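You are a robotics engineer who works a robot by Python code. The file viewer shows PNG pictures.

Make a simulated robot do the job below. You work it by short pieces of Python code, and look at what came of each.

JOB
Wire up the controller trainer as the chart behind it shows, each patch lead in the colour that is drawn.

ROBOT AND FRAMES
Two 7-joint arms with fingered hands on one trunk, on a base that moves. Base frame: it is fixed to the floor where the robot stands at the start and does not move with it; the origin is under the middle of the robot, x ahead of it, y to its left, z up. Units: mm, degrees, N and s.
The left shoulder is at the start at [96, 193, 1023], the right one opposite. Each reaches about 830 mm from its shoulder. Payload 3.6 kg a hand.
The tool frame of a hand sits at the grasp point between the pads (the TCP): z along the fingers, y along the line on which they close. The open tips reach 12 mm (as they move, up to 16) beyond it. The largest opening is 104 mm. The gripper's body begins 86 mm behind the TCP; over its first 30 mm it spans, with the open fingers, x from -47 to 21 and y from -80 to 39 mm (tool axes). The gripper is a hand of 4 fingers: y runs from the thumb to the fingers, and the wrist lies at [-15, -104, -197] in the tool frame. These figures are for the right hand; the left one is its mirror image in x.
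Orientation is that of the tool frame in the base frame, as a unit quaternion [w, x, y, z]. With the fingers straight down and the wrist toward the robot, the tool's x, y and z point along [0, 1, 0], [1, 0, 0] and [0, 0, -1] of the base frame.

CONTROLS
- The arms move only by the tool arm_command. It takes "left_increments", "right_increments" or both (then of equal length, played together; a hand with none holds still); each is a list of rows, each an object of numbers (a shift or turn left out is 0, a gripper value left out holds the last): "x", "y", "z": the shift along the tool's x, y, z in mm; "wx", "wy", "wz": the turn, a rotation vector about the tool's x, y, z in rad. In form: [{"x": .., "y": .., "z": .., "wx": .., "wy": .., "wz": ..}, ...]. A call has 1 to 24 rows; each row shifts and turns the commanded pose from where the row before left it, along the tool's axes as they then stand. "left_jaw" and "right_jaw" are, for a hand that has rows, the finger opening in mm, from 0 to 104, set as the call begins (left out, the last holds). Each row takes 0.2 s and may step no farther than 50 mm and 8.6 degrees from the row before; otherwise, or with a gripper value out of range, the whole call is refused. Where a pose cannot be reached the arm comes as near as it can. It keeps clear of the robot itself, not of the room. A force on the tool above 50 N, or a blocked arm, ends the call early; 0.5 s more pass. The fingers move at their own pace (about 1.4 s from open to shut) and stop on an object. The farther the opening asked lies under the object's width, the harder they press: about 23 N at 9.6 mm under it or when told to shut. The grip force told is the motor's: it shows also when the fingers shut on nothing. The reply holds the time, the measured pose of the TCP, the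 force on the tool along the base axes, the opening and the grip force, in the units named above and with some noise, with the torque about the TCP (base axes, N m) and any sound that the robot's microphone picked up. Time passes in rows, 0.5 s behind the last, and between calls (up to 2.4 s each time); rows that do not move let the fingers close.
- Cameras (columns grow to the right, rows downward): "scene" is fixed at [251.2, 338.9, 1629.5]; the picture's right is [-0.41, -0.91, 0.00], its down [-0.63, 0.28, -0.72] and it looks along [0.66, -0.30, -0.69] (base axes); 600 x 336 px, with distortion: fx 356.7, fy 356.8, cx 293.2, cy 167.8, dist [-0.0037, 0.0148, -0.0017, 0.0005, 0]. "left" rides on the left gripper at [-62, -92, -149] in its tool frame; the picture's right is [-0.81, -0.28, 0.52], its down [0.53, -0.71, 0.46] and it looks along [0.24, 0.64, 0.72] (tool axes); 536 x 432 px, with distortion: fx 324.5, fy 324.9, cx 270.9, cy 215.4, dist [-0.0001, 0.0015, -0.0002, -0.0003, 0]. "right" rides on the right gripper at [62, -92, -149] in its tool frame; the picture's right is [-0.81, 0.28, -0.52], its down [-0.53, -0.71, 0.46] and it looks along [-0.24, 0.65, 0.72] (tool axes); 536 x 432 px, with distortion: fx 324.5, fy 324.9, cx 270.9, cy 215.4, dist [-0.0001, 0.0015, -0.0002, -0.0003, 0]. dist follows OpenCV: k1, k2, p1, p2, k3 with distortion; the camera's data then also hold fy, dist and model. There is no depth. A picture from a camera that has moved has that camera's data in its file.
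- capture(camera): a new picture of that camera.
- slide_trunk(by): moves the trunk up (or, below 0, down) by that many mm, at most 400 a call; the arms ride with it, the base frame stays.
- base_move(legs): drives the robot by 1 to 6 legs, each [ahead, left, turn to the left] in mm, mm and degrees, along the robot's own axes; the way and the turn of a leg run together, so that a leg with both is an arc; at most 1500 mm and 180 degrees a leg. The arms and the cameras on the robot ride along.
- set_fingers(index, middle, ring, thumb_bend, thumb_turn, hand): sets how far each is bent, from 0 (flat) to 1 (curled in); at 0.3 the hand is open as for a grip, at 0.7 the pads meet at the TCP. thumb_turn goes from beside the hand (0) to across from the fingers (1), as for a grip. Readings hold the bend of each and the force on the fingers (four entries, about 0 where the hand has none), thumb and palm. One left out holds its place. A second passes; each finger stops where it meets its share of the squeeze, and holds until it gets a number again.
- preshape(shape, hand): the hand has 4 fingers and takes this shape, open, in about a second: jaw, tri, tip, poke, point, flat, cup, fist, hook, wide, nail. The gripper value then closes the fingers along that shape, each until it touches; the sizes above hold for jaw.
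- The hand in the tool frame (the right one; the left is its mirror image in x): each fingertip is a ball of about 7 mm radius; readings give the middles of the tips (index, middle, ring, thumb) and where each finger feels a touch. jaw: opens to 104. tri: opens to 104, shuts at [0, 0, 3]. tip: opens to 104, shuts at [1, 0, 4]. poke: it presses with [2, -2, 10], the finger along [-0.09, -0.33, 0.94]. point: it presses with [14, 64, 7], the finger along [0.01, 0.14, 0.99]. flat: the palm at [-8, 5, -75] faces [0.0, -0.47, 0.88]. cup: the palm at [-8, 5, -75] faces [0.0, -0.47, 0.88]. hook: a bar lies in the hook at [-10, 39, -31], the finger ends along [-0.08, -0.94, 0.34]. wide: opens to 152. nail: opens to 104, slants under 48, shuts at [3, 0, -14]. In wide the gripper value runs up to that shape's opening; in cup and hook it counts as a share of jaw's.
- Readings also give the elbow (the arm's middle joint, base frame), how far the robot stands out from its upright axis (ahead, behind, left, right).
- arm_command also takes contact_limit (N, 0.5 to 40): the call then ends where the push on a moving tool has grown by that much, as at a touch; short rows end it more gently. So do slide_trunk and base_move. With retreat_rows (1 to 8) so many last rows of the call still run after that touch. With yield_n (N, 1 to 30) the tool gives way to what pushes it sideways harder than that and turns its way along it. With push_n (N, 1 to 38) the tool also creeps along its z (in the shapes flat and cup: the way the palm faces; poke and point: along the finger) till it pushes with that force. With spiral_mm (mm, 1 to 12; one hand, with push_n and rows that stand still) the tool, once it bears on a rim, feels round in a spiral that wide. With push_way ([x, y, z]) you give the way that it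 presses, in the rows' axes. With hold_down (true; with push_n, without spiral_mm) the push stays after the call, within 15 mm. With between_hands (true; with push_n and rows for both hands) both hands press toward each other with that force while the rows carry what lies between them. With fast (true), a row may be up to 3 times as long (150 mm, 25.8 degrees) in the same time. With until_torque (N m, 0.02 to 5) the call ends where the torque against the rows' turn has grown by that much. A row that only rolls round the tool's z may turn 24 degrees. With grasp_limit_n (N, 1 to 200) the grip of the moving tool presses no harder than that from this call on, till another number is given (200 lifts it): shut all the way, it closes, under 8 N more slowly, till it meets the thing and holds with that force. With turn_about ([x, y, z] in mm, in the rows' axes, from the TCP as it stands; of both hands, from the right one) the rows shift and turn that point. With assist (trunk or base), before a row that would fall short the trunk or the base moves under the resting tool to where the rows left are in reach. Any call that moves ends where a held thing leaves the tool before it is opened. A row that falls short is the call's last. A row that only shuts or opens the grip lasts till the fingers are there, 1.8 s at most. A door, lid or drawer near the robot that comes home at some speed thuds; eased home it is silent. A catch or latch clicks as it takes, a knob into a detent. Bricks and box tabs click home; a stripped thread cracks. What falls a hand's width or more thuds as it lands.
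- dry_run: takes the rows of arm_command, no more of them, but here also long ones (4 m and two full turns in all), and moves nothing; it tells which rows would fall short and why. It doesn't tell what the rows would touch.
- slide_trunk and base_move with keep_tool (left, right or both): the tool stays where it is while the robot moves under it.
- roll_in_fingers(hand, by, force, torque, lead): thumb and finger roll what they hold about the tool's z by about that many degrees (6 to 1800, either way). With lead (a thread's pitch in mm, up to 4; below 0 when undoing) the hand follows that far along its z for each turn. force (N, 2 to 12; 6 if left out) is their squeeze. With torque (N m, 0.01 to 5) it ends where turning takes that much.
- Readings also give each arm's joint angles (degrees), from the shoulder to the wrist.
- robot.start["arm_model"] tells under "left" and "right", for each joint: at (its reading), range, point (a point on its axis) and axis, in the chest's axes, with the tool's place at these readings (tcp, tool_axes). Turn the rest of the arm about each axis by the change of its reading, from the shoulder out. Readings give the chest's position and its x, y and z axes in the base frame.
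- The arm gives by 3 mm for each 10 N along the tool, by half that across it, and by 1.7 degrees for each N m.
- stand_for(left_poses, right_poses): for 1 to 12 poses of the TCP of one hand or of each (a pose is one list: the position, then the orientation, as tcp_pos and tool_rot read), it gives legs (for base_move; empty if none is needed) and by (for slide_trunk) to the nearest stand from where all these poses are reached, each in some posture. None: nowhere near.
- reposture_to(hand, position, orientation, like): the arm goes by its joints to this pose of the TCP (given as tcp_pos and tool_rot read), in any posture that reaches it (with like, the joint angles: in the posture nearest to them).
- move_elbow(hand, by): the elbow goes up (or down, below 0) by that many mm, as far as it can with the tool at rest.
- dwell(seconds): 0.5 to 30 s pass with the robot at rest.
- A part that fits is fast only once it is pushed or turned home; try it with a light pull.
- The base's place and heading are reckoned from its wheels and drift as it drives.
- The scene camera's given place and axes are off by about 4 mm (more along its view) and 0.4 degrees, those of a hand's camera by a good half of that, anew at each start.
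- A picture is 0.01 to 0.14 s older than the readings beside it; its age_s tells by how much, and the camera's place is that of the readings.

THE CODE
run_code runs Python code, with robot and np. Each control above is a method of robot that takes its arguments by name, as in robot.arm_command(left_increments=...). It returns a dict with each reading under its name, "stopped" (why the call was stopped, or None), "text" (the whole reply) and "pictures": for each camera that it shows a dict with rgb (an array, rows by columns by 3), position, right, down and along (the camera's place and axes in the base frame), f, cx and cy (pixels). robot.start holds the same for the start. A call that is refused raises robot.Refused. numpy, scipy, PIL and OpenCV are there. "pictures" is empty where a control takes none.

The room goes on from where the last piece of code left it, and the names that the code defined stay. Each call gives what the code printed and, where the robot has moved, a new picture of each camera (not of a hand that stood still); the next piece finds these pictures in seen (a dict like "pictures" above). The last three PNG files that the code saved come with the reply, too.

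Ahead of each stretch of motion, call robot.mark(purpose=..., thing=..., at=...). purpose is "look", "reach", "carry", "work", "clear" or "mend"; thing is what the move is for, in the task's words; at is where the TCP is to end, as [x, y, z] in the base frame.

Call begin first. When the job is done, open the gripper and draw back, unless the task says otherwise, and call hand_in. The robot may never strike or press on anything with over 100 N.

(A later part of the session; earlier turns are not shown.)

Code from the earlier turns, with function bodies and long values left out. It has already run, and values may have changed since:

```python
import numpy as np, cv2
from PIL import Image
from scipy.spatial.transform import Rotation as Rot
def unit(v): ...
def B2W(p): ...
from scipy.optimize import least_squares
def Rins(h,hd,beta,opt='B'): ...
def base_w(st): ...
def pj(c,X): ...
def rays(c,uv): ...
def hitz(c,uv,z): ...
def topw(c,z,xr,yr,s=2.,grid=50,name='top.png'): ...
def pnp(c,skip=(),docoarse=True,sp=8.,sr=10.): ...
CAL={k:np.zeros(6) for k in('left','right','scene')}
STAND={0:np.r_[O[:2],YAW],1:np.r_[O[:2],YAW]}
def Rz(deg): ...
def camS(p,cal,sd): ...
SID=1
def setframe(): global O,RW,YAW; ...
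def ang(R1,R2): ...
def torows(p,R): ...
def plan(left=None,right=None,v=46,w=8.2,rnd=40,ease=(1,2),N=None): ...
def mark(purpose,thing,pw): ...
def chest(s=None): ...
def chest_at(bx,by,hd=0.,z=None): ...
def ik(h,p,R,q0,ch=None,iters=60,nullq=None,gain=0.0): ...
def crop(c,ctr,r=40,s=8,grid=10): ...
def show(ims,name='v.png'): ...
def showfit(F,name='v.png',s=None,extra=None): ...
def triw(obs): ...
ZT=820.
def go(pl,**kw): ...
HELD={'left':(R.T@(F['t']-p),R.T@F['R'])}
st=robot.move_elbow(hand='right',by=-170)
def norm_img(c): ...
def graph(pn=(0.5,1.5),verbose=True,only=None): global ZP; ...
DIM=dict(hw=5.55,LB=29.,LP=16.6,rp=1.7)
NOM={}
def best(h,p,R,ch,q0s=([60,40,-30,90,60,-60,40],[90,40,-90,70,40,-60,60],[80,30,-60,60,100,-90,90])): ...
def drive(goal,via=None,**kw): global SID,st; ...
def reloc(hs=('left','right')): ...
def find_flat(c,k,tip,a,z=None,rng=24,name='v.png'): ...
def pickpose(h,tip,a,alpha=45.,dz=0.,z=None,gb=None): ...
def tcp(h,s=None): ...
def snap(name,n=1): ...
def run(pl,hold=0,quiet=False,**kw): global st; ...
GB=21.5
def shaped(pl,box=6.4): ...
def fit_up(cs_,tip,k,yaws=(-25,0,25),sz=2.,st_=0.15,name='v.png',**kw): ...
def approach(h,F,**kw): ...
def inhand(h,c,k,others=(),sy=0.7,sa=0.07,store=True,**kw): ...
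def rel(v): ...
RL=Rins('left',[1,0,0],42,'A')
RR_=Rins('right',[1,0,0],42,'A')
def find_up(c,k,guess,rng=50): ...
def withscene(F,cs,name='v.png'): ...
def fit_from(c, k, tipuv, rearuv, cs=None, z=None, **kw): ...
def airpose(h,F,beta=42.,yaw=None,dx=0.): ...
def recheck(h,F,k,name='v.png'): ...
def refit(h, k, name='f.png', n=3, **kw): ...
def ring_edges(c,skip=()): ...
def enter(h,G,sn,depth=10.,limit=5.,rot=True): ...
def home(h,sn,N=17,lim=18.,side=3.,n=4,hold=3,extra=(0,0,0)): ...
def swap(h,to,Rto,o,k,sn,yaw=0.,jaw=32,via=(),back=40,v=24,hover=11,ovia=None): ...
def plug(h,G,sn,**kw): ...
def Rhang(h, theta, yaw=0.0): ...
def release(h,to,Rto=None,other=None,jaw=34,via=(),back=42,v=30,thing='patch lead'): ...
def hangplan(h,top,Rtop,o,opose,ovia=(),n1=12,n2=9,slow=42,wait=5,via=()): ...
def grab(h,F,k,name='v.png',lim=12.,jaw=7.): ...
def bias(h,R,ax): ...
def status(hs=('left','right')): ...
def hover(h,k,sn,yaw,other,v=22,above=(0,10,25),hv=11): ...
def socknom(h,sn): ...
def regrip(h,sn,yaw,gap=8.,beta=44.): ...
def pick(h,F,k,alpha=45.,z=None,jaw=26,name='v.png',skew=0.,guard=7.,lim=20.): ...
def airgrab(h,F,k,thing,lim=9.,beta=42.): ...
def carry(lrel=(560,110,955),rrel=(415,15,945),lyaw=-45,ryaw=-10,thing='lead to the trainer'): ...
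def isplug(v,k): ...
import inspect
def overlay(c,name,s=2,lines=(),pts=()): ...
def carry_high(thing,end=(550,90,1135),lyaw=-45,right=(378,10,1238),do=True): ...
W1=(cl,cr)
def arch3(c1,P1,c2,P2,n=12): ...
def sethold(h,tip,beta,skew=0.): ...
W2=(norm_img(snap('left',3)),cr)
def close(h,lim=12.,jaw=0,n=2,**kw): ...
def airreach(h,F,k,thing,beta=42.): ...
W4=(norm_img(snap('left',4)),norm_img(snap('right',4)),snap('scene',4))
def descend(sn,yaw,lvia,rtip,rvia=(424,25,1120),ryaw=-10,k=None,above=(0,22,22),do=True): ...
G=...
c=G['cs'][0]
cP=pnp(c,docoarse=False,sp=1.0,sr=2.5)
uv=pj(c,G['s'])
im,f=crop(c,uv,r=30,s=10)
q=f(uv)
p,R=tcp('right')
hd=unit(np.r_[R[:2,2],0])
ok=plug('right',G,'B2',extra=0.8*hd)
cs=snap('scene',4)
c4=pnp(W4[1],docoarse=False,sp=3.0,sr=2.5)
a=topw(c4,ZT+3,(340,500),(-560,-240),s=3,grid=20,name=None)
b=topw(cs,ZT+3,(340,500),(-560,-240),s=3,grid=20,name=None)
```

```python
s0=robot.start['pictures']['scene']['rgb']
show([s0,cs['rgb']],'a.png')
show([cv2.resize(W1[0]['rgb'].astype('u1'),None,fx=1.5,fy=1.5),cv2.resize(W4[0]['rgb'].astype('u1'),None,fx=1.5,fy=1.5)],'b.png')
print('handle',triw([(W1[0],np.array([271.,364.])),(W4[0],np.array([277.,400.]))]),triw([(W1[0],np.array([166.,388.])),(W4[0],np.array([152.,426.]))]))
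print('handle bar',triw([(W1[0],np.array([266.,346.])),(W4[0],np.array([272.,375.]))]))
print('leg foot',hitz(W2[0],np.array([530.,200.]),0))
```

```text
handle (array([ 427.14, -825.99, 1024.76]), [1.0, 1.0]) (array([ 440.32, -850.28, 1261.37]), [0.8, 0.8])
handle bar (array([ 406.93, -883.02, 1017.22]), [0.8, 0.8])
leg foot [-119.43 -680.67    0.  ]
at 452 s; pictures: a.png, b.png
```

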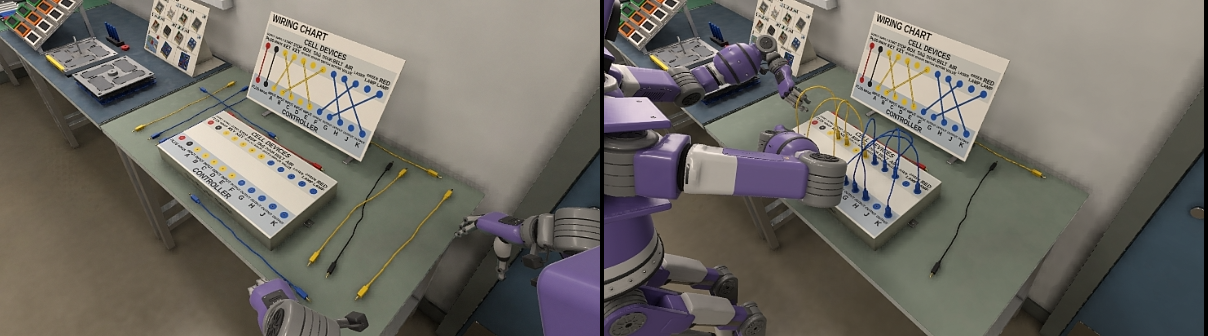

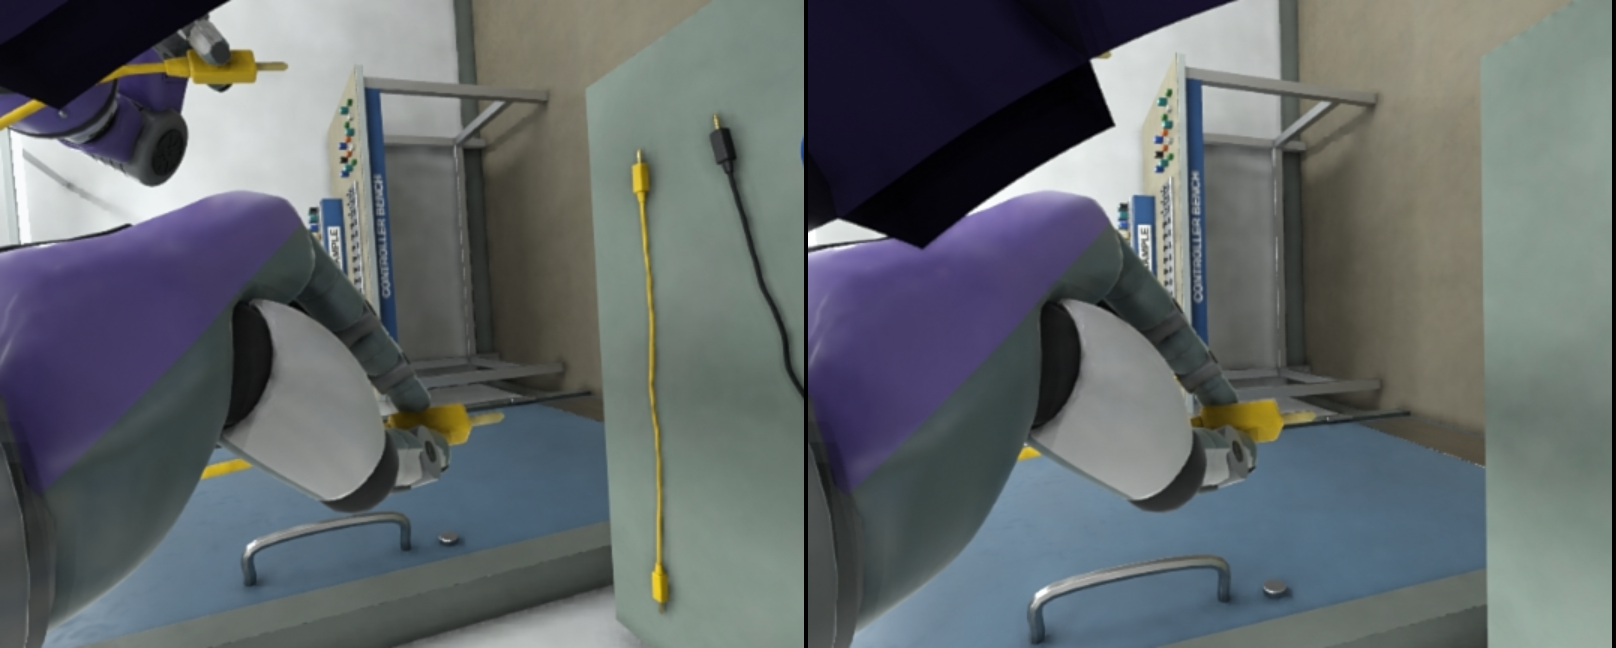

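```python
def hity(c,uv,y):
    d=rays(c,np.array(uv,float));return c['pos']+d*((y-c['pos'][1])/d[1])
for n,uv,y in[('waist',(56,160),481),('hip',(45,190),481),('thigh',(75,212),370),('knee',(131,240),370),('toe',(150,300),370),('tableleg foot',(168,248),0)]:
    print(n,(hity(cs,uv,y)-[-453,0,0]).round())
print('leg foot',hitz(cs,np.array([168.,248.]),0).round())
tip3=np.array([428.2,-469.1,825.6]);a3=unit([0.026,-1,0])
def pose3(alpha,skew):
    g=tip3-(DIM['LP']+GB)*a3;a=Rz(skew)@a3;return pickpose('left',g+(DIM['LP']+GB)*a,a,alpha)
def segd(a,b,pts):
    a=np.array(a,float);b=np.array(b,float);d=b-a;t=np.clip((pts-a)@d/(d@d),0,1);return np.linalg.norm(pts-(a+t[:,None]*d),axis=1)
def armpts(ps): return [(np.linspace(ps[1],ps[3],8),58),(np.linspace(ps[3],ps[3]+0.75*(ps[5]-ps[3]),8),66),(np.linspace(ps[5],ps[6],3),48)]
OBS=[((252,-258,888),(402,-258,1164)),((252,-258,888),(252,258,888)),((402,-258,1164),(402,258,1164)),((60,-242,880),(55,-235,1040)),((-60,-242,880),(-55,-235,1040)),((-55,-235,1040),(0,-190,1085)),((55,-235,1040),(0,-190,1085))]
def clr(ps):
    o=min(segd(a,b,P).min()-r for P,r in armpts(ps) for a,b in OBS);z=min(P[:,2].min()-r-ZT for P,r in armpts(ps));return o,z
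p3,R3=pose3(35,12);print(p3.round(),(p3+R3@np.array([15,-104,-197.])).round())
for z in(1249,1150,1036):
  for hd in(-45,-30,-15,0,30,60):
    row=[]
    for b in([(-430,-420),(-430,-520),(-400,-470),(-400,-570),(-380,-640)] if hd<=0 else [(-100,-850),(0,-850),(60,-850),(0,-800),(-100,-800)]):
        r=best('left',p3,R3,chest_at(b[0],b[1],hd,z),q0s=([60,40,-30,60,90,-60,-90],[90,20,-60,40,120,-70,-60],[70,10,-20,40,60,-50,-120]))
        row.append('%s %s'%(b,'   -   ' if r is None else 'm%d j4=%d c%d'%(r[0],r[1][3],clr(r[2])[0])))
    print(z,hd,' | '.join(row))
```

```text
waist [ 60. 481. 846.]
hip [-13. 481. 759.]
thigh [ 18. 370. 709.]
knee [127. 370. 437.]
toe [ 77. 370.  -2.]
tableleg foot [148.   0. 738.]
leg foot [-156.  562.    0.]
[ 427. -429.  832.] [ 297. -331.  985.]
1249 -45 (-430, -420)    -    | (-430, -520)    -    | (-400, -470) m36 j4=38 c9 | (-400, -570) m18 j4=20 c25 | (-380, -640) m9 j4=11 c26
1249 -30 (-430, -420)    -    | (-430, -520)    -    | (-400, -470)    -    | (-400, -570)    -    | (-380, -640)    -   
1249 -15 (-430, -420)    -    | (-430, -520)    -    | (-400, -470)    -    | (-400, -570)    -    | (-380, -640)    -   
1249 0 (-430, -420)    -    | (-430, -520)    -    | (-400, -470)    -    | (-400, -570)    -    | (-380, -640)    -   
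1249 30 (-100, -850)    -    | (0, -850) m57 j4=62 c25 | (60, -850) m67 j4=76 c25 | (0, -800) m61 j4=73 c25 | (-100, -800) m34 j4=36 c25
1249 60 (-100, -850)    -    | (0, -850)    -    | (60, -850) m21 j4=29 c25 | (0, -800)    -    | (-100, -800)    -   
1150 -45 (-430, -420) m51 j4=53 c-57 | (-430, -520) m46 j4=48 c-8 | (-400, -470) m63 j4=65 c-42 | (-400, -570) m55 j4=57 c25 | (-380, -640) m52 j4=54 c25
1150 -30 (-430, -420) m31 j4=33 c-39 | (-430, -520) m30 j4=32 c9 | (-400, -470) m52 j4=54 c-58 | (-400, -570) m46 j4=48 c-5 | (-380, -640) m47 j4=49 c25
1150 -15 (-430, -420)    -    | (-430, -520)    -    | (-400, -470) m21 j4=23 c-9 | (-400, -570) m12 j4=14 c25 | (-380, -640) m26 j4=28 c25
1150 0 (-430, -420)    -    | (-430, -520)    -    | (-400, -470)    -    | (-400, -570)    -    | (-380, -640)    -   
1150 30 (-100, -850) m50 j4=56 c25 | (0, -850) m59 j4=84 c25 | (60, -850) m47 j4=96 c25 | (0, -800) m50 j4=93 c25 | (-100, -800) m53 j4=68 c25
1150 60 (-100, -850)    -    | (0, -850) m21 j4=42 c25 | (60, -850) m35 j4=64 c25 | (0, -800) m25 j4=59 c25 | (-100, -800)    -   
1036 -45 (-430, -420) m68 j4=70 c-36 | (-430, -520) m54 j4=65 c-35 | (-400, -470) m59 j4=79 c-38 | (-400, -570) m64 j4=71 c-21 | (-380, -640) m62 j4=67 c25
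1036 -30 (-430, -420) m57 j4=59 c-41 | (-430, -520) m56 j4=58 c-42 | (-400, -470) m68 j4=72 c-33 | (-400, -570) m65 j4=67 c-39 | (-380, -640) m64 j4=66 c-3
1036 -15 (-430, -420) m33 j4=35 c-53 | (-430, -520) m36 j4=38 c-15 | (-400, -470) m54 j4=56 c-50 | (-400, -570) m52 j4=54 c-28 | (-380, -640) m55 j4=57 c-1
1036 0 (-430, -420)    -    | (-430, -520)    -    | (-400, -470) m9 j4=11 c7 | (-400, -570) m9 j4=11 c25 | (-380, -640) m29 j4=31 c25
1036 30 (-100, -850) m56 j4=75 c25 | (0, -850) m45 j4=98 c25 | (60, -850) m34 j4=109 c25 | (0, -800) m36 j4=107 c17 | (-100, -800) m59 j4=84 c10
1036 60 (-100, -850)    -    | (0, -850) m29 j4=64 c25 | (60, -850) m41 j4=81 c25 | (0, -800) m31 j4=76 c25 | (-100, -800) m6 j4=32 c25
at 452 s; pictures: none, as the robot has not moved
```

```python
S1=np.array([-15,-840,33.]);ch=chest_at(*S1)
def relS(v,S=S1): return np.r_[S[:2],0]+Rz(S[2])@np.array(v,float)
def Rtilt(h,psi,phi,tau,beta):
    d=np.array([np.cos(np.radians(phi)),np.sin(np.radians(phi)),0]);return Rot.from_rotvec(np.radians(tau)*np.cross([0,0,1.],d)).as_matrix()@Rz(psi)@Rins(h,[1,0,0],beta,'A')
def trace(h,wp,q0,ch,n=6,verbose=True):
    from scipy.spatial.transform import Slerp
    q=np.array(q0,float);out=[]
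    for (pa,Ra),(pb,Rb) in zip(wp[:-1],wp[1:]):
        sl=Slerp([0,1],Rot.from_matrix([Ra,Rb]));mm=999;ee=0
        for u in np.linspace(0,1,n+1)[1:]:
            q,e,m,ps=ik(h,pa+(pb-pa)*u,sl(u).as_matrix(),q,ch,gain=0.15);mm=min(mm,m);ee=max(ee,e)
        print(h,pb.round(),'turn %.0f'%ang(Ra,Rb),'q',q.round().astype(int),'min margin %.0f err %.1f'%(mm,ee),'elbow',ps[3].round(),'wrist',ps[5].round(),'clr',np.round(clr(ps)))
    return q
p3,R3=pose3(35,12);H=S1[2]
lpark=(relS([300,180,900]),Rz(H-30)@RL)
pre=(p3+R3@unit(NOM['left'][0])*42,R3)
print(ang(R3,Rtilt('left',103.5,103.5,90,55)))
wp=[lpark,(relS([430,200,960]),Rz(H+10)@Rins('left',[1,0,0],15,'A')),pre,(p3,R3),(np.array([418,-470,1150.]),R3),(np.array([410,-485,1275.]),R3),
 (np.array([300,-470,1260.]),Rtilt('left',H+15,H-10,60,57)),(relS([407,210,1225]),Rtilt('left',H-45,H-100,48,57)),(relS([530,130,1165]),Rtilt('left',H-45,0,0,57))]
trace('left',wp,[-6,39,11,131,87,-75,-118],ch)
wr=[(relS([360,-20,920]),Rz(H+25)@RR_)]*2+[(relS([335,90,872]),Rz(H+5)@RR_),(relS([400,130,862]),Rz(H+5)@RR_),(relS([420,100,1000]),Rz(H)@RR_),(relS([415,55,1120]),Rz(H)@RR_),(relS([378,20,1238]),Rz(H)@Rhang('right',85))]
trace('right',wr,[93,55,-105,137,15,-42,7],ch)
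# elastica
def hangshape(tau,lg,L=410.,mp=120.,n=40):
    ds=L/n
    def E(th):
        z=np.cumsum(ds*np.cos(th));zm=z-0.5*ds*np.cos(th);t=np.r_[np.radians(tau),th]
        k=np.diff(t);return lg**3*0.5*(np.sum(k[1:]**2)/ds+2*k[0]**2/ds)+np.sum(zm*ds)+mp*(z[-1]+15*np.cos(th[-1]))
    from scipy.optimize import minimize
    r=minimize(E,np.linspace(np.radians(tau),np.pi,n)**0.5*np.pi**0.5,method='BFGS');th=r.x
    return np.array([np.sum(ds*np.sin(th))+45.6*np.sin(th[-1])+13*np.sin(np.radians(tau)),np.sum(ds*np.cos(th))+45.6*np.cos(th[-1])+13*np.cos(np.radians(tau))]).round()
for lg in(60,70,80): print(lg,[(t,hangshape(t,lg).tolist()) for t in(90,60,48,30)])
```

```text
0.010645273448596275
left [ 237. -438.  960.] turn 48 q [ 44  59 -27 118  80 -67 -47] min margin 14 err 0.0 elbow [-145. -383. 1098.] wrist [ 139. -387. 1154.] clr [101. 212.]
left [ 405. -426.  868.] turn 77 q [ 59  30 -36  67  80 -55  -3] min margin 33 err 0.0 elbow [   4. -430. 1042.] wrist [ 274. -329. 1020.] clr [ 33. 116.]
left [ 427. -429.  832.] turn 0 q [ 61  22 -34  54  79 -53 -12] min margin 45 err 0.0 elbow [  38. -452. 1037.] wrist [ 296. -331.  985.] clr [26. 81.]
left [ 418. -470. 1150.] turn 0 q [ 89  38 -47  89  85 -71  34] min margin 44 err 0.0 elbow [  29. -369. 1173.] wrist [ 287. -372. 1303.] clr [124. 287.]
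left [ 410. -485. 1275.] turn 0 q [111  38 -56  84  96 -76  40] min margin 39 err 0.0 elbow [  41. -365. 1265.] wrist [ 279. -387. 1428.] clr [188. 367.]
left [ 300. -470. 1260.] turn 83 q [ 134   35  -82   80  116 -101  -33] min margin 14 err 0.0 elbow [  43. -388. 1357.] wrist [ 299. -440. 1482.] clr [273. 367.]
left [ 212. -442. 1225.] turn 76 q [ 127   64  -71  118  115  -96 -100] min margin 15 err 0.0 elbow [ -99. -345. 1301.] wrist [ 138. -443. 1436.] clr [216. 367.]
left [ 359. -442. 1165.] turn 48 q [  78   45  -32   90  116  -82 -117] min margin 24 err 0.0 elbow [ -19. -363. 1143.] wrist [ 227. -307. 1285.] clr [102. 257.]
right [ 298. -661.  920.] turn 0 q [ 64  56 -76 131  55 -34 -57] min margin 13 err 0.0 elbow [  380. -1101.  1107.] wrist [ 322. -819. 1077.] clr [471. 176.]
right [ 217. -582.  872.] turn 20 q [ 36  24 -66 126   5 -58 -32] min margin 12 err 0.0 elbow [  261. -1011.   963.] wrist [ 186. -739. 1029.] clr [402.  77.]
right [ 250. -513.  862.] turn 0 q [ 45  16 -66 110  12 -54 -34] min margin 21 err 0.0 elbow [ 277. -949.  970.] wrist [ 219. -670. 1019.] clr [327.  84.]
right [ 283. -527. 1000.] turn 5 q [ 66  19 -66 126  24 -74 -18] min margin 18 err 0.0 elbow [ 360. -917. 1042.] wrist [ 238. -681. 1157.] clr [349. 156.]
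right [ 303. -568. 1120.] turn 0 q [100  31 -73 134  49 -72  -1] min margin 10 err 0.0 elbow [ 436. -938. 1204.] wrist [ 259. -721. 1277.] clr [400. 318.]
right [ 291. -617. 1238.] turn 2 q [122  37 -65 135  78 -73   1] min margin 8 err 0.0 elbow [ 434. -974. 1310.] wrist [ 251. -768. 1399.] clr [480. 367.]
60 [(90, [42.0, -444.0]), (60, [48.0, -429.0]), (48, [48.0, -423.0]), (30, [47.0, -414.0])]
70 [(90, [50.0, -441.0]), (60, [57.0, -424.0]), (48, [59.0, -416.0]), (30, [59.0, -406.0])]
80 [(90, [59.0, -437.0]), (60, [68.0, -417.0]), (48, [70.0, -409.0]), (30, [71.0, -397.0])]
at 452 s; pictures: none, as the robot has not moved
```

```python
S1=np.array([-60,-858,18.]);ch=chest_at(*S1);H=S1[2]
relS=lambda v:np.r_[S1[:2],0]+Rz(S1[2])@np.array(v,float)
lpark=(relS([300,180,900]),Rz(H-30)@RL)
wp=[lpark,(relS([440,230,950]),Rz(H+10)@Rins('left',[1,0,0],15,'A')),pre,(p3,R3),(np.array([418,-470,1150.]),R3),(np.array([410,-480,1272.]),R3),
 (np.array([320,-465,1262.]),Rtilt('left',H+20,H-5,62,57)),(relS([415,295,1245]),Rtilt('left',H-40,H-100,48,57)),(relS([520,150,1165]),Rtilt('left',H-45,0,0,57))]
trace('left',wp,[-6,39,11,131,87,-75,-118],ch)
wr=[(relS([360,-20,920]),Rz(H+25)@RR_)]*2+[(relS([345,170,872]),Rz(H+15)@RR_),(relS([400,230,862]),Rz(H+15)@RR_),(relS([415,150,1000]),Rz(H+5)@RR_),(relS([415,60,1120]),Rz(H)@RR_),(relS([380,20,1238]),Rz(H)@Rhang('right',85))]
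trace('right',wr,[93,55,-105,137,15,-42,7],ch)
```

```text
left [ 287. -503.  950.] turn 48 q [ 42  60 -24 113  84 -67 -55] min margin 15 err 0.0 elbow [ -76. -382. 1100.] wrist [ 206. -428. 1144.] clr [ 94. 214.]
left [ 405. -426.  868.] turn 88 q [ 51  40 -22  67  82 -54  -4] min margin 39 err 0.0 elbow [   5. -432. 1046.] wrist [ 274. -329. 1020.] clr [ 33. 116.]
left [ 427. -429.  832.] turn 0 q [ 54  31 -18  54  79 -55 -13] min margin 52 err 0.0 elbow [  41. -458. 1036.] wrist [ 296. -331.  985.] clr [26. 81.]
left [ 418. -470. 1150.] turn 0 q [ 81  52 -35  90  84 -73  33] min margin 42 err 0.0 elbow [  32. -376. 1167.] wrist [ 287. -372. 1303.] clr [125. 281.]
left [ 410. -480. 1272.] turn 0 q [109  54 -52  84  95 -78  38] min margin 37 err 0.0 elbow [  43. -371. 1258.] wrist [ 279. -382. 1425.] clr [185. 367.]
left [ 320. -465. 1262.] turn 91 q [ 136   43  -87   70  116 -107  -46] min margin 8 err 0.0 elbow [  74. -408. 1354.] wrist [ 332. -433. 1483.] clr [285. 367.]
left [ 244. -449. 1245.] turn 80 q [ 127   73  -68  112  114 -100 -112] min margin 9 err 0.0 elbow [ -65. -350. 1288.] wrist [ 157. -437. 1451.] clr [200. 367.]
left [ 388. -555. 1165.] turn 48 q [  76   47  -30   91  118  -83 -118] min margin 20 err 0.0 elbow [  44. -389. 1143.] wrist [ 296. -390. 1285.] clr [119. 257.]
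right [ 289. -766.  920.] turn 0 q [ 64  56 -76 131  55 -34 -57] min margin 13 err 0.0 elbow [  254. -1212.  1107.] wrist [ 271. -925. 1077.] clr [577. 176.]
right [ 216. -590.  872.] turn 10 q [ 45  13 -71 114  14 -55 -38] min margin 14 err 0.0 elbow [  191. -1026.   968.] wrist [ 171. -743. 1029.] clr [409.  82.]
right [ 249. -516.  862.] turn 0 q [ 55   3 -74  94  20 -48 -37] min margin 26 err 0.0 elbow [ 218. -957.  994.] wrist [ 205. -669. 1019.] clr [328. 108.]
right [ 288. -587. 1000.] turn 10 q [ 72  14 -72 119  26 -70 -17] min margin 25 err 0.0 elbow [ 293. -993. 1059.] wrist [ 218. -731. 1157.] clr [402. 173.]
right [ 316. -673. 1120.] turn 5 q [101  30 -74 134  49 -72   0] min margin 10 err 0.0 elbow [  352. -1064.  1207.] wrist [ 233. -809. 1277.] clr [491. 321.]
right [ 295. -722. 1238.] turn 2 q [122  37 -65 134  78 -73   0] min margin 8 err 0.0 elbow [  339. -1104.  1310.] wrist [ 218. -857. 1399.] clr [569. 367.]
at 452 s; pictures: none, as the robot has not moved
```

```python
b=base_w(st)
release('right',rel([360,-20,920]),Rz(b[2]+25)@RR_,jaw=30,other=[(np.array([-40,305,958.]),Rz(-40)@RL),(np.array([-150,305,940.]),Rz(-32)@RL),(rel([300,180,900]),Rz(b[2]-30)@RL)],thing='yellow lead')
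assert not st['stopped']
print(B2W(np.array(st['left_elbow'])).round(),B2W(np.array(st['right_elbow'])).round(),st['stands out'])
```

```text
left p [-216.7  295.7  897.8] err [-0.5 -0.8 -2.2] 0.2 F [ 0.1  0.4 -0.4] w 29.7 g 0.1 q [  -7   44    9  130   90  -70 -119] t 455.3
right p [-159.7   94.7  920.5] err [ 0.  -0.8  0.5] 0.4 F [-0.4 -0.4 -0.4] w 32.0 g 0.1 q [ 107   50 -126  131   14  -16   -1] t 455.3
[-542.  538. 1036.] [-262. -300. 1217.] [387.0, 260.0, 489.0, 492.0]
at 455 s; pictures: scene, right, left
```

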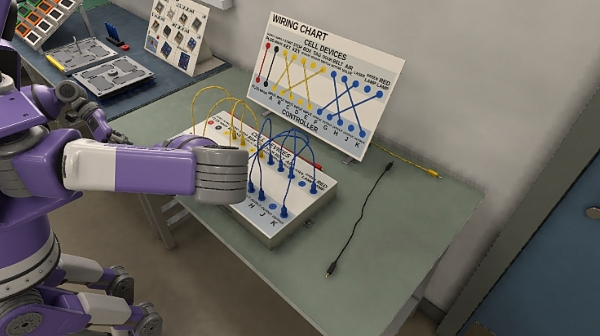

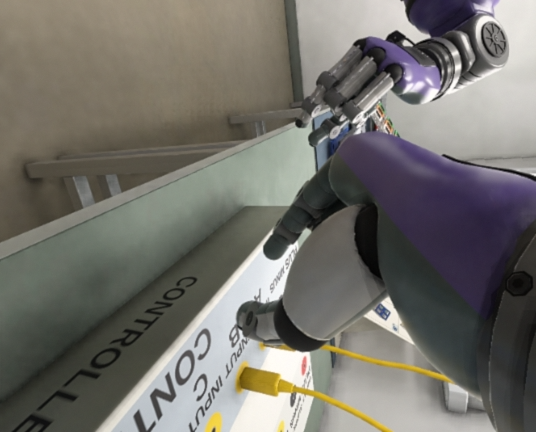

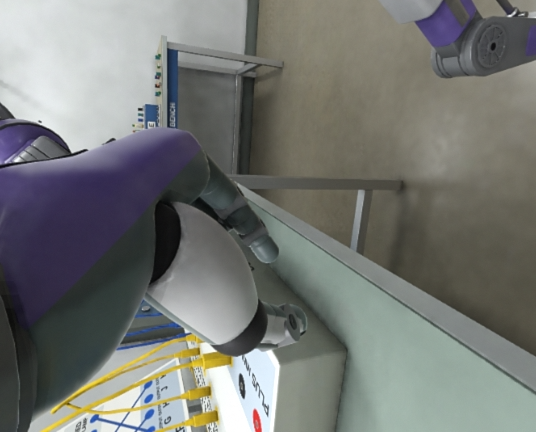

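```python
mark('reach','yellow patch lead by the wall',p3)
drive([-62,-862,18],via=[[-515,-650,0],[-370,-872,10]]);reloc()
print(tcp('left')[0].round(1),tcp('right')[0].round(1))
```

```text
drive None [ -71.5 -899.2   18.4] t 466.9 []
no rings
left None
no rings
right None
base [ -71.5 -899.2   18.4]
[ 162.  -635.4  900.7] [ 282.2 -807.8  920.9]
at 467 s; pictures: scene, right, left
```

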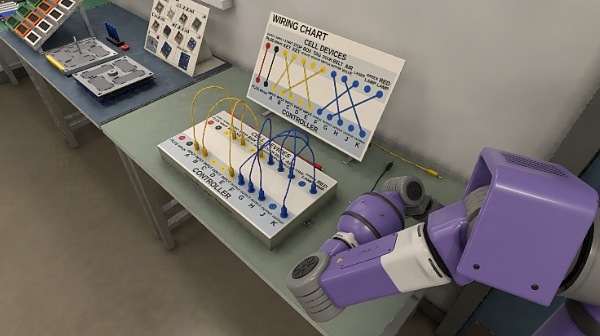

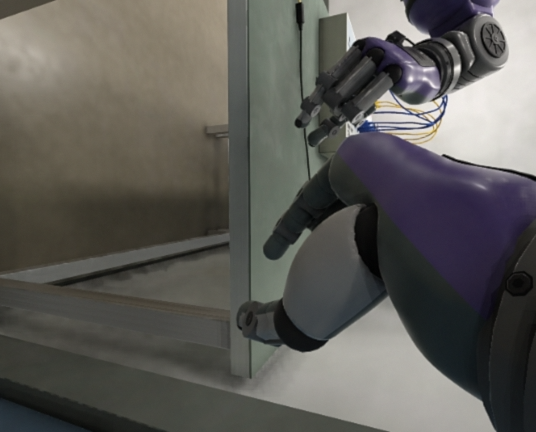

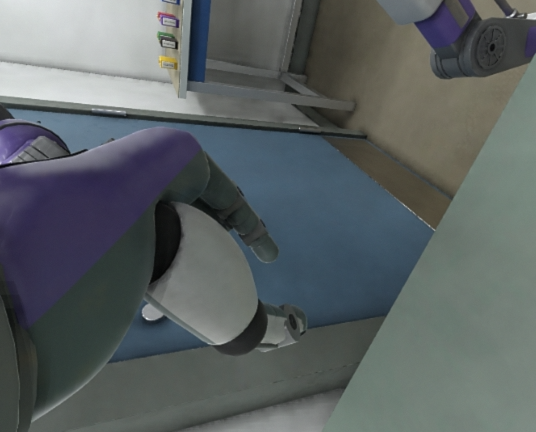

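```python
cr=norm_img(snap('right',4));cl=norm_img(snap('left',4));cs=snap('scene',4)
LT=[[(-202,-600,820),(460,-600,820)],[(460,-600,820),(460,0,820)]]
overlay(cr,'a.png',lines=LT,pts=[(-100.5,-426,825.5),tip3,(388,-313,825.5)]);overlay(cl,'b.png',lines=LT)
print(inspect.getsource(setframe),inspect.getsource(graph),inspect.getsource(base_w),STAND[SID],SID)
```

```text
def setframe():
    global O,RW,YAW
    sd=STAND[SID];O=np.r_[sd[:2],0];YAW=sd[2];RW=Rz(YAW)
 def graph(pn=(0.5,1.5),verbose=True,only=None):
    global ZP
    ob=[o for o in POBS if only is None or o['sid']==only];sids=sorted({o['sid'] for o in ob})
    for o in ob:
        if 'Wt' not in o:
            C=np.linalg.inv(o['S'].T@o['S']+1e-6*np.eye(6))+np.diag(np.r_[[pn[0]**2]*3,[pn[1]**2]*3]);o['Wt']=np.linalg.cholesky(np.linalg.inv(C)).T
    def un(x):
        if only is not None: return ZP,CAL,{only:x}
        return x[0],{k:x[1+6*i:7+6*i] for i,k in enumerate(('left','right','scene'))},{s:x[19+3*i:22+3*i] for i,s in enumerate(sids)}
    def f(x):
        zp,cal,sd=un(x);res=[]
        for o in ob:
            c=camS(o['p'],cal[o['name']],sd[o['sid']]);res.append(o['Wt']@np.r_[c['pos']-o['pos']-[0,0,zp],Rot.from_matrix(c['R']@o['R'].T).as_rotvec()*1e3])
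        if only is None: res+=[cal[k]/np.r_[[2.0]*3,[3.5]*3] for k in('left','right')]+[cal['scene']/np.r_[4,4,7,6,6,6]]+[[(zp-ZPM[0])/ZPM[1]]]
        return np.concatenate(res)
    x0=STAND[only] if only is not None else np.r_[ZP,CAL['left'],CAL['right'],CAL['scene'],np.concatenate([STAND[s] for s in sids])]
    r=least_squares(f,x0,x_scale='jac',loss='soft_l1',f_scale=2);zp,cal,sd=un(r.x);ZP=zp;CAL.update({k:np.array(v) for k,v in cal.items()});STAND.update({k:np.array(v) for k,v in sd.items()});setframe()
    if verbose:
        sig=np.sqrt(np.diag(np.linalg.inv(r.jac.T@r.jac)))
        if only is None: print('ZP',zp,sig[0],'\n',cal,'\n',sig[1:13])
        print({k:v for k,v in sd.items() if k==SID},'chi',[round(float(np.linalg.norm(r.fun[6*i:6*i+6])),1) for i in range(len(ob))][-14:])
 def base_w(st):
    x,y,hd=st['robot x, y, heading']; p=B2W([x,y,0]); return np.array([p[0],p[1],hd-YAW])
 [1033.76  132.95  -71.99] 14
at 467 s; pictures: a.png, b.png
```

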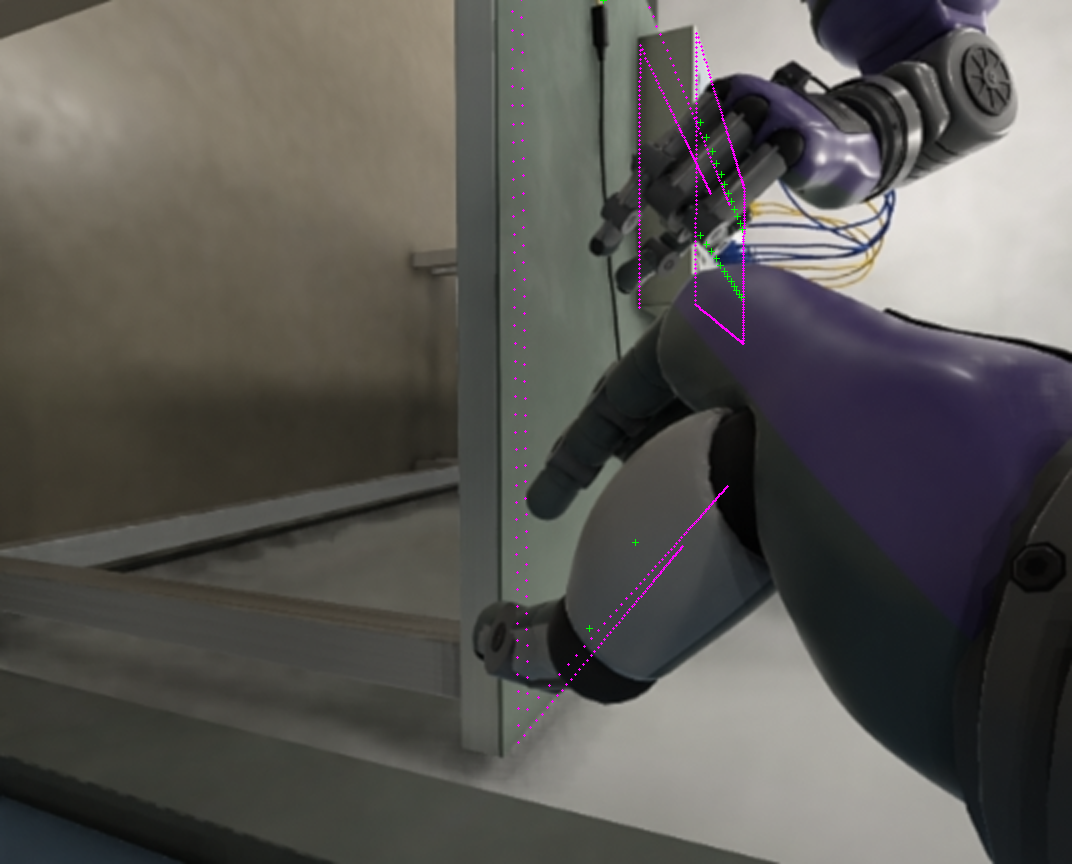

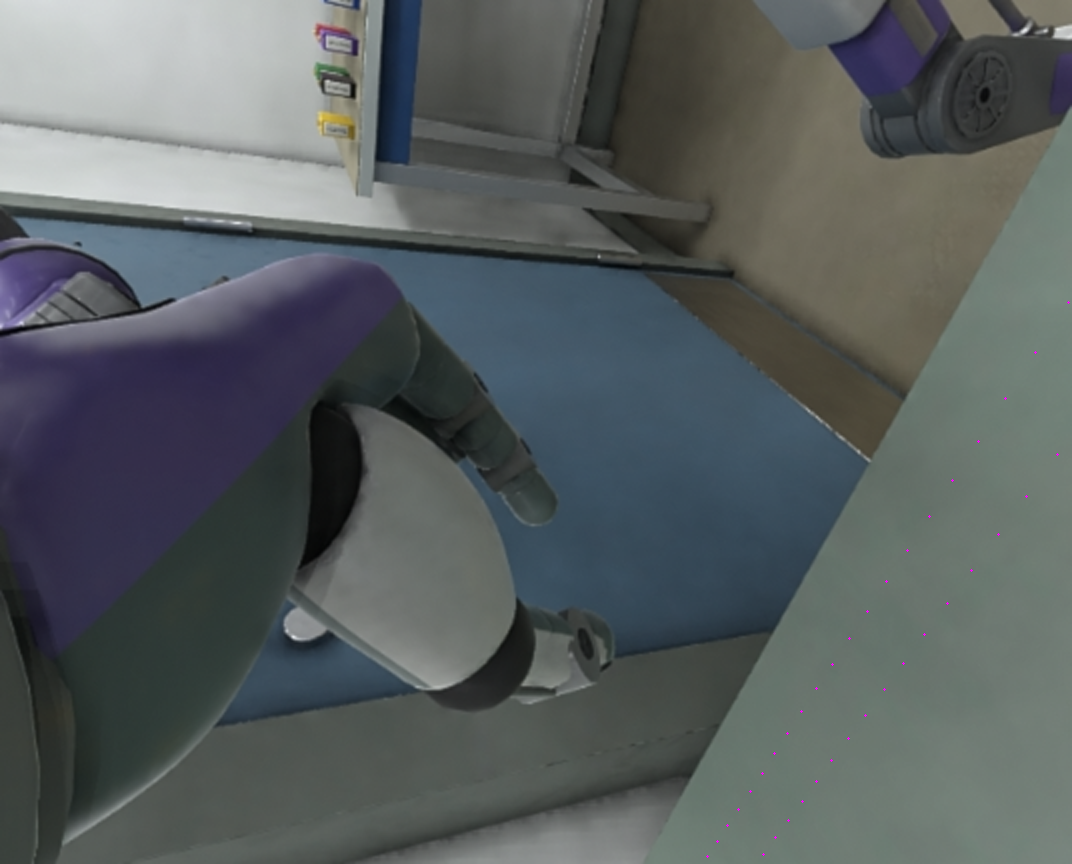

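```python
sd0=STAND[SID].copy()
def camat(c,sd): return camS(c['p'],CAL[c['name']],sd)
# corner of the trainer measured in a ring-localised earlier picture
print('trainer corner',hitz(pnp(W1[1],docoarse=False,sp=3,sr=2.5),np.array([114.3,297.]),880).round(1))
def f(x):
    sd=sd0+x;r=camat(cr,sd);l=camat(cl,sd)
    res=[hitz(r,np.array([248.,20.]),820)[1]+600,hitz(r,np.array([249.3,250.]),820)[1]+600,hitz(l,np.array([535.,52.]),820)[1]+600,hitz(l,np.array([321.,431.]),820)[1]+600]
    res+=list((hitz(r,np.array([250.3,377.5]),820)[:2]-[460,-600]))
    res+=list((pj(r,np.array([-140.,-273,880]))-[347.3,12.8])*1.5)+list((pj(r,np.array([-140.,-273,820]))-[319,19])*1.0)
    return np.array(res)
r=least_squares(f,np.zeros(3),x_scale=[1,1,0.05]);print(r.x,r.fun.round(1))
STAND[SID]=sd0+r.x;setframe();print(base_w(st).round(1))
cr=norm_img(snap('right',2));overlay(cr,'a.png',lines=LT,pts=[(-100.5,-426,825.5),tip3])
print(best('left',p3,R3,chest(),q0s=([54,31,-18,54,79,-55,-13],)))
cs=snap('scene',2);p,R=tcp('left');print(pj(cs,p+R@np.array([15,-104,-197.])),pj(cs,B2W(np.array(st['left_elbow']))))
```

```text
trainer corner [ 137.  -269.5  880. ]
[-16.68 -11.44  -0.82] [-1.7 -0.7 -1.   1.7 -1.4  0.7 -1.1 -1.4 -1.6 -0.7]
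[ -64.6 -880.8   19.2]
(np.float64(42.460133635012895), array([ 59.09,  28.86, -15.19,  44.46,  78.02, -57.77, -20.84]), array([[ -57.8 , -748.08, 1245.2 ],
       [ -79.83, -683.75, 1245.21],
       [ -45.87, -624.35, 1181.37],
       [  58.56, -484.15, 1047.26],
       [ 127.47, -427.15, 1010.65],
       [ 296.23, -331.32,  984.84],
       [ 334.29, -348.1 ,  948.86]]))
[402.46 190.69] [319.33 289.07]
at 467 s; pictures: a.png
```

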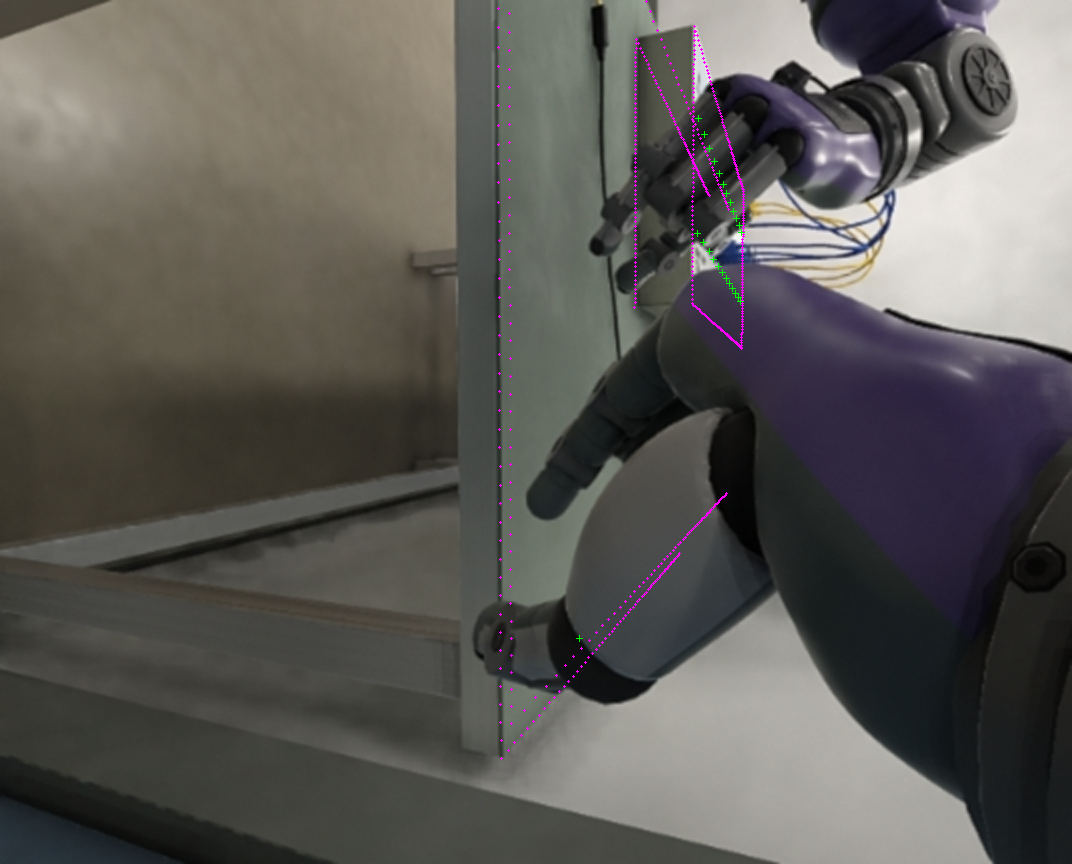

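```python
def delayed(pl,h,wp,wait,ease=(2,3)):
    N=pl['N'];po=plan(**{h:wp},N=N-wait,ease=ease);a,b=po[h+'_path'];ix=[0]*wait+list(range(len(a)));a=a[ix];b=b[ix]
    pl=dict(pl);pl[h]=torows(a,b);pl[h+'_path']=(a,b);return pl
H=base_w(st)[2];pre=(p3+R3@unit(NOM['left'][0])*50,R3);print(pre[0].round())
pl=plan(left=[(np.array([290,-505,945.]),Rz(H+10)@Rins('left',[1,0,0],15,'A')),pre],v=28,ease=(1,3))
pl=delayed(pl,'right',[(np.array([198,-605,882.]),Rz(33)@RR_)],5);print(pl['N'])
mark('reach','yellow patch lead by the wall',p3)
go(pl,left_jaw=26,right_jaw=48,hold=1)
print(B2W(np.array(st['left_elbow'])).round(),B2W(np.array(st['right_elbow'])).round())
```

```text
[ 401. -426.  874.]
19
left p [ 399.5 -426.4  872.6] err [-1.3 -0.8 -1.8] 0.1 F [1.3 0.  1.4] w 26.4 g 0.0 q [ 51  30  -4  63  69 -67 -11] t 471.1
right p [ 196.1 -604.1  879.6] err [-1.9  0.9 -2.4] 0.4 F [-0.4  0.2  0.1] w 47.7 g 0.0 q [  82   12 -108  115    6  -52   12] t 471.1
[  26. -483. 1026.] [ 313. -993. 1094.]
at 471 s; pictures: scene, right, left
```

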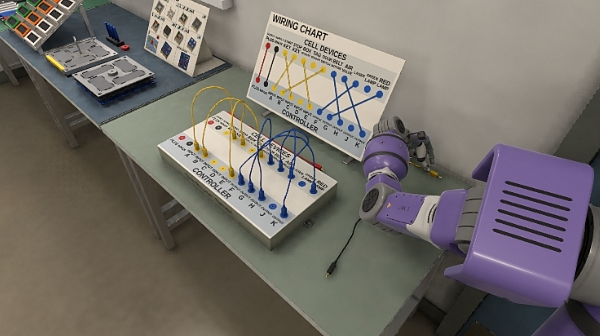

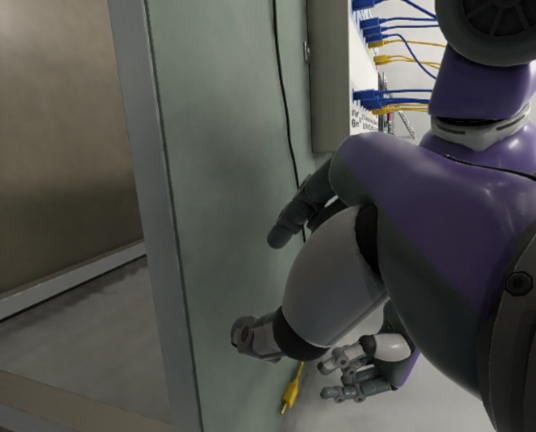

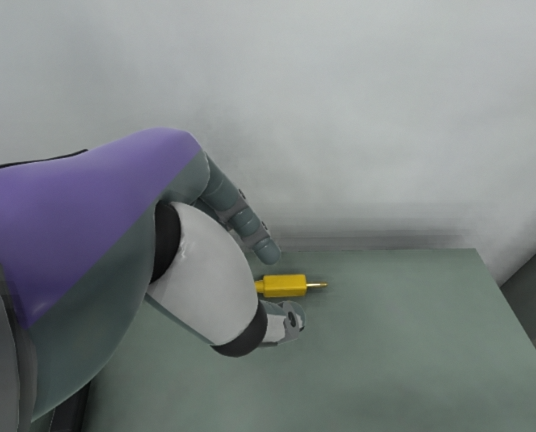

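```python
cl=norm_img(snap('left',4));cr=norm_img(snap('right',3))
F=find_flat(cl,'y',hitz(cl,np.array([327.,284.7]),825.5),a3,rng=6,name='v.png')
print('edge',hitz(cl,np.array([300.,249.5]),820).round(1),hitz(cl,np.array([476.5,249.]),820).round(1),hitz(cl,np.array([535.,345.]),820).round(1))
# vertical junction of wall and door frame: bearing from two cameras
def bearing(c,uv): d=rays(c,np.array(uv,float));return c['pos'][:2],unit(d[:2])
o1,d1=bearing(cl,(520,268));o1b,d1b=bearing(cl,(502,285));print(d1,d1b)
o2=W1[0]['pos'][:2];d2=unit(np.array([432.5,-620])-o2);t=np.linalg.solve(np.c_[d1,-d2],o2-o1);print('junction',o1+t[0]*d1)
print('right cam tip',hitz(cr,np.array([281.5,413.]),825.5))
overlay(cl,'b.png',lines=LT+[[(482,-692,700),(482,-692,900)]])
```

```text
score 0.98 tip [ 426.2 -468.3  825.6] dir -88.1 [96] [101]
edge [ 460.6 -452.9  820. ] [ 459.  -597.9  820. ] [ 381.  -599.2  820. ]
[ 0.54 -0.84] [ 0.54 -0.84]
junction [ 474.59 -677.87]
right cam tip [ 422.55 -466.77  825.5 ]
at 471 s; pictures: v.png, b.png
```

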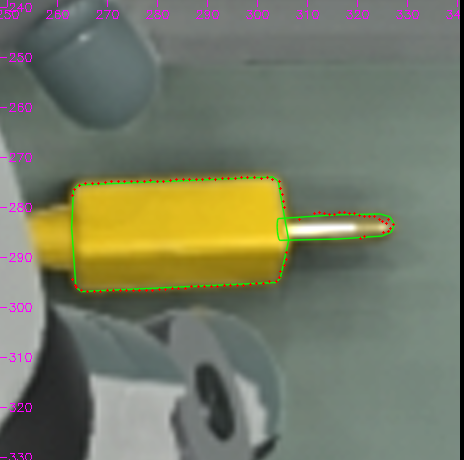

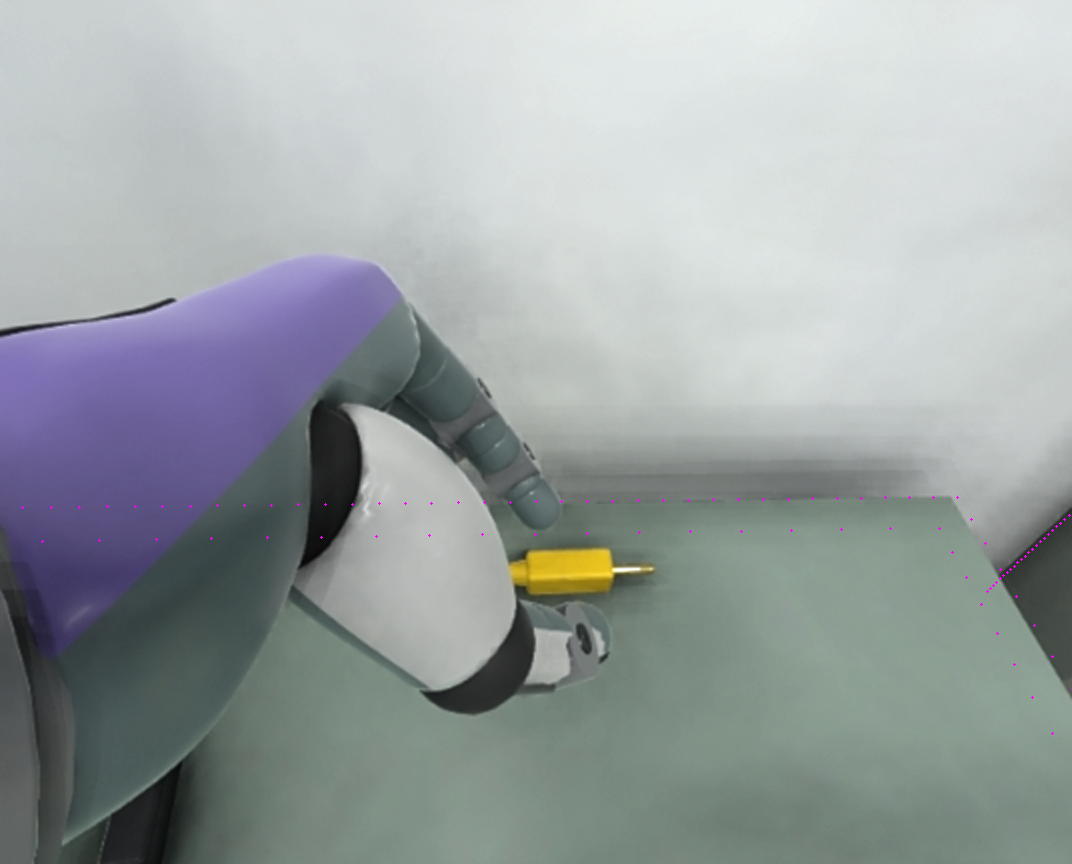

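```python
def pick_guarded(h,F,k,alpha,skew,jaw=26,lim=20.,name='v.png'):
    ax=F['R'][:,2];g=F['tip']-(DIM['LP']+GB)*ax;a=Rz(skew)@ax
    p_g,R=pickpose(h,g+(DIM['LP']+GB)*a,a,alpha)
    go(plan(**{h:[(p_g+[-1,0,17],R),(p_g+[0,0,7],R)]},v=12,rnd=8,ease=(0,1)),contact_limit=4)
    if st['stopped']: return None
    snap(h);run(plan(**{h:[(p_g+[0,0,4],R),(p_g-[0,0,3],R)]},v=2.5,ease=(0,0),rnd=0),contact_limit=2.5)
    p,R=tcp(h);tch=st.get(h+'_touch');print('touch',[None if t is None else (p+R@np.array(t)).round(1) for t in tch] if tch else None,'tips',[(p+R@np.array(st[h+'_fingertips'][i])).round(1) for i in(0,3)])
    if p[2]>p_g[2]+2: print('stopped high');return None
    close(h,lim);return grabfit(h,F,k,name)
def grabfit(h,F,k,name):
    c=norm_img(snap(h,3));p,R=tcp(h);HELD[h]=(R.T@(F['t']-p),R.T@F['R'])
    G=inhand(h,c,k,sa=0.2,rngs=(6,4,3,2,1.5));showfit(G,name);return G
G=pick_guarded('left',F,'y',35,11);status(['left'])
```

```text
left p [ 424.2 -429.7  838. ] err [-0.7 -1.6 -0.9] 0.2 F [0.6 1.  0.5] w 26.4 g 0.1 q [ 58  26  -6  48  69 -63 -20] t 473.2
STOPPED stopped in row 5 (left hand): the force on the tool changed by as much as was asked; the c
left p [ 424.5 -429.2  833. ] err [-0.4 -1.1  4.1] 0.4 F [-0.6  0.4 -0.3] w 26.9 g 0.0 q [ 58  25  -6  45  70 -62 -23] t 474.8
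touch None tips [array([ 445.3, -427.4,  830.5]), array([ 405. , -436.1,  831. ])]
close None w 4.0 g 3.8 tips [-0.8, 9.6, 5.1] [-1.3, -16.4, 5.0] [0.65, 0.93, 0.95, 0.66, 1.0] [1.2, 0.0, 0.0, 0.0, 2.7, 0.0] t 475.7
left tip in hand [-28.   -9.   28.3] beta 52.0 skew -8.4 (tips -9.1) roll 2.9 pinch in plug [ -1.7   0.3 -19.4] [92] [95] tipW [ 424.9 -466.9  825.9] axis [ 0.07 -1.  ]
left w 4.0 g 3.8 [-0.8, 9.6, 5.1] [-1.3, -16.4, 5.0] touch [[0.1, 3.9, 3.5], [2.1, -12.9, 7.7]]
at 476 s; pictures: scene, left, v.png
```

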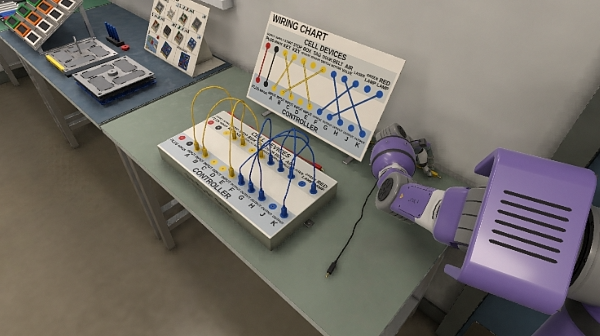

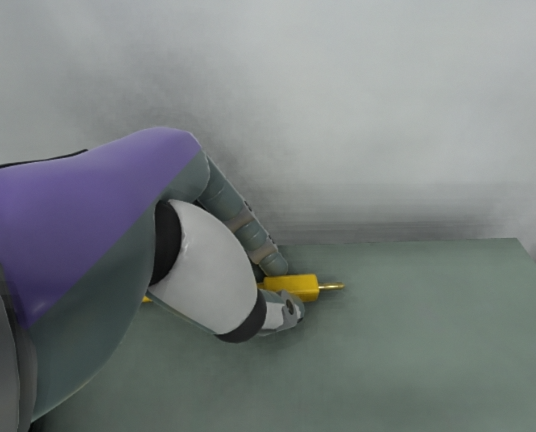

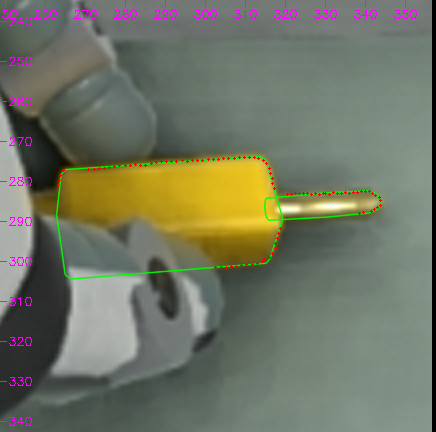

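```python
p,R=tcp('left');pl=plan(left=[(p+[0,0,1.0],R)],N=1,ease=(0,0))
run(pl,hold=2,left_jaw=0,grasp_limit_n=10);status(['left']);print(st['left_finger forces'])
c=norm_img(snap('left',3));G=inhand('left',c,'y',sa=0.2,rngs=(6,4,3,2,1.5));showfit(G,'v.png')
```

```text
left p [ 425.2 -429.4  833.7] err [-0.  -2.7 -0.3] 0.1 F [0.4 0.2 0.1] w 4.6 g 4.0 q [ 58  25  -6  45  70 -62 -22] t 476.8
left w 4.6 g 4.0 [-1.0, 8.5, 5.0] [0.5, -14.3, 3.3] touch [[-1.3, 4.4, 3.4], [-1.0, -9.1, 4.4]]
[5.1, 0.0, 0.1, 0.1, 5.2, 0.1]
left tip in hand [-27.6  -6.6  28.8] beta 51.8 skew -5.5 (tips 0.1) roll 2.0 pinch in plug [ -2.4   0.  -20.3] [91] [99] tipW [ 428.6 -467.2  824.6] axis [ 0.12 -0.99]
at 477 s; pictures: scene, v.png
```

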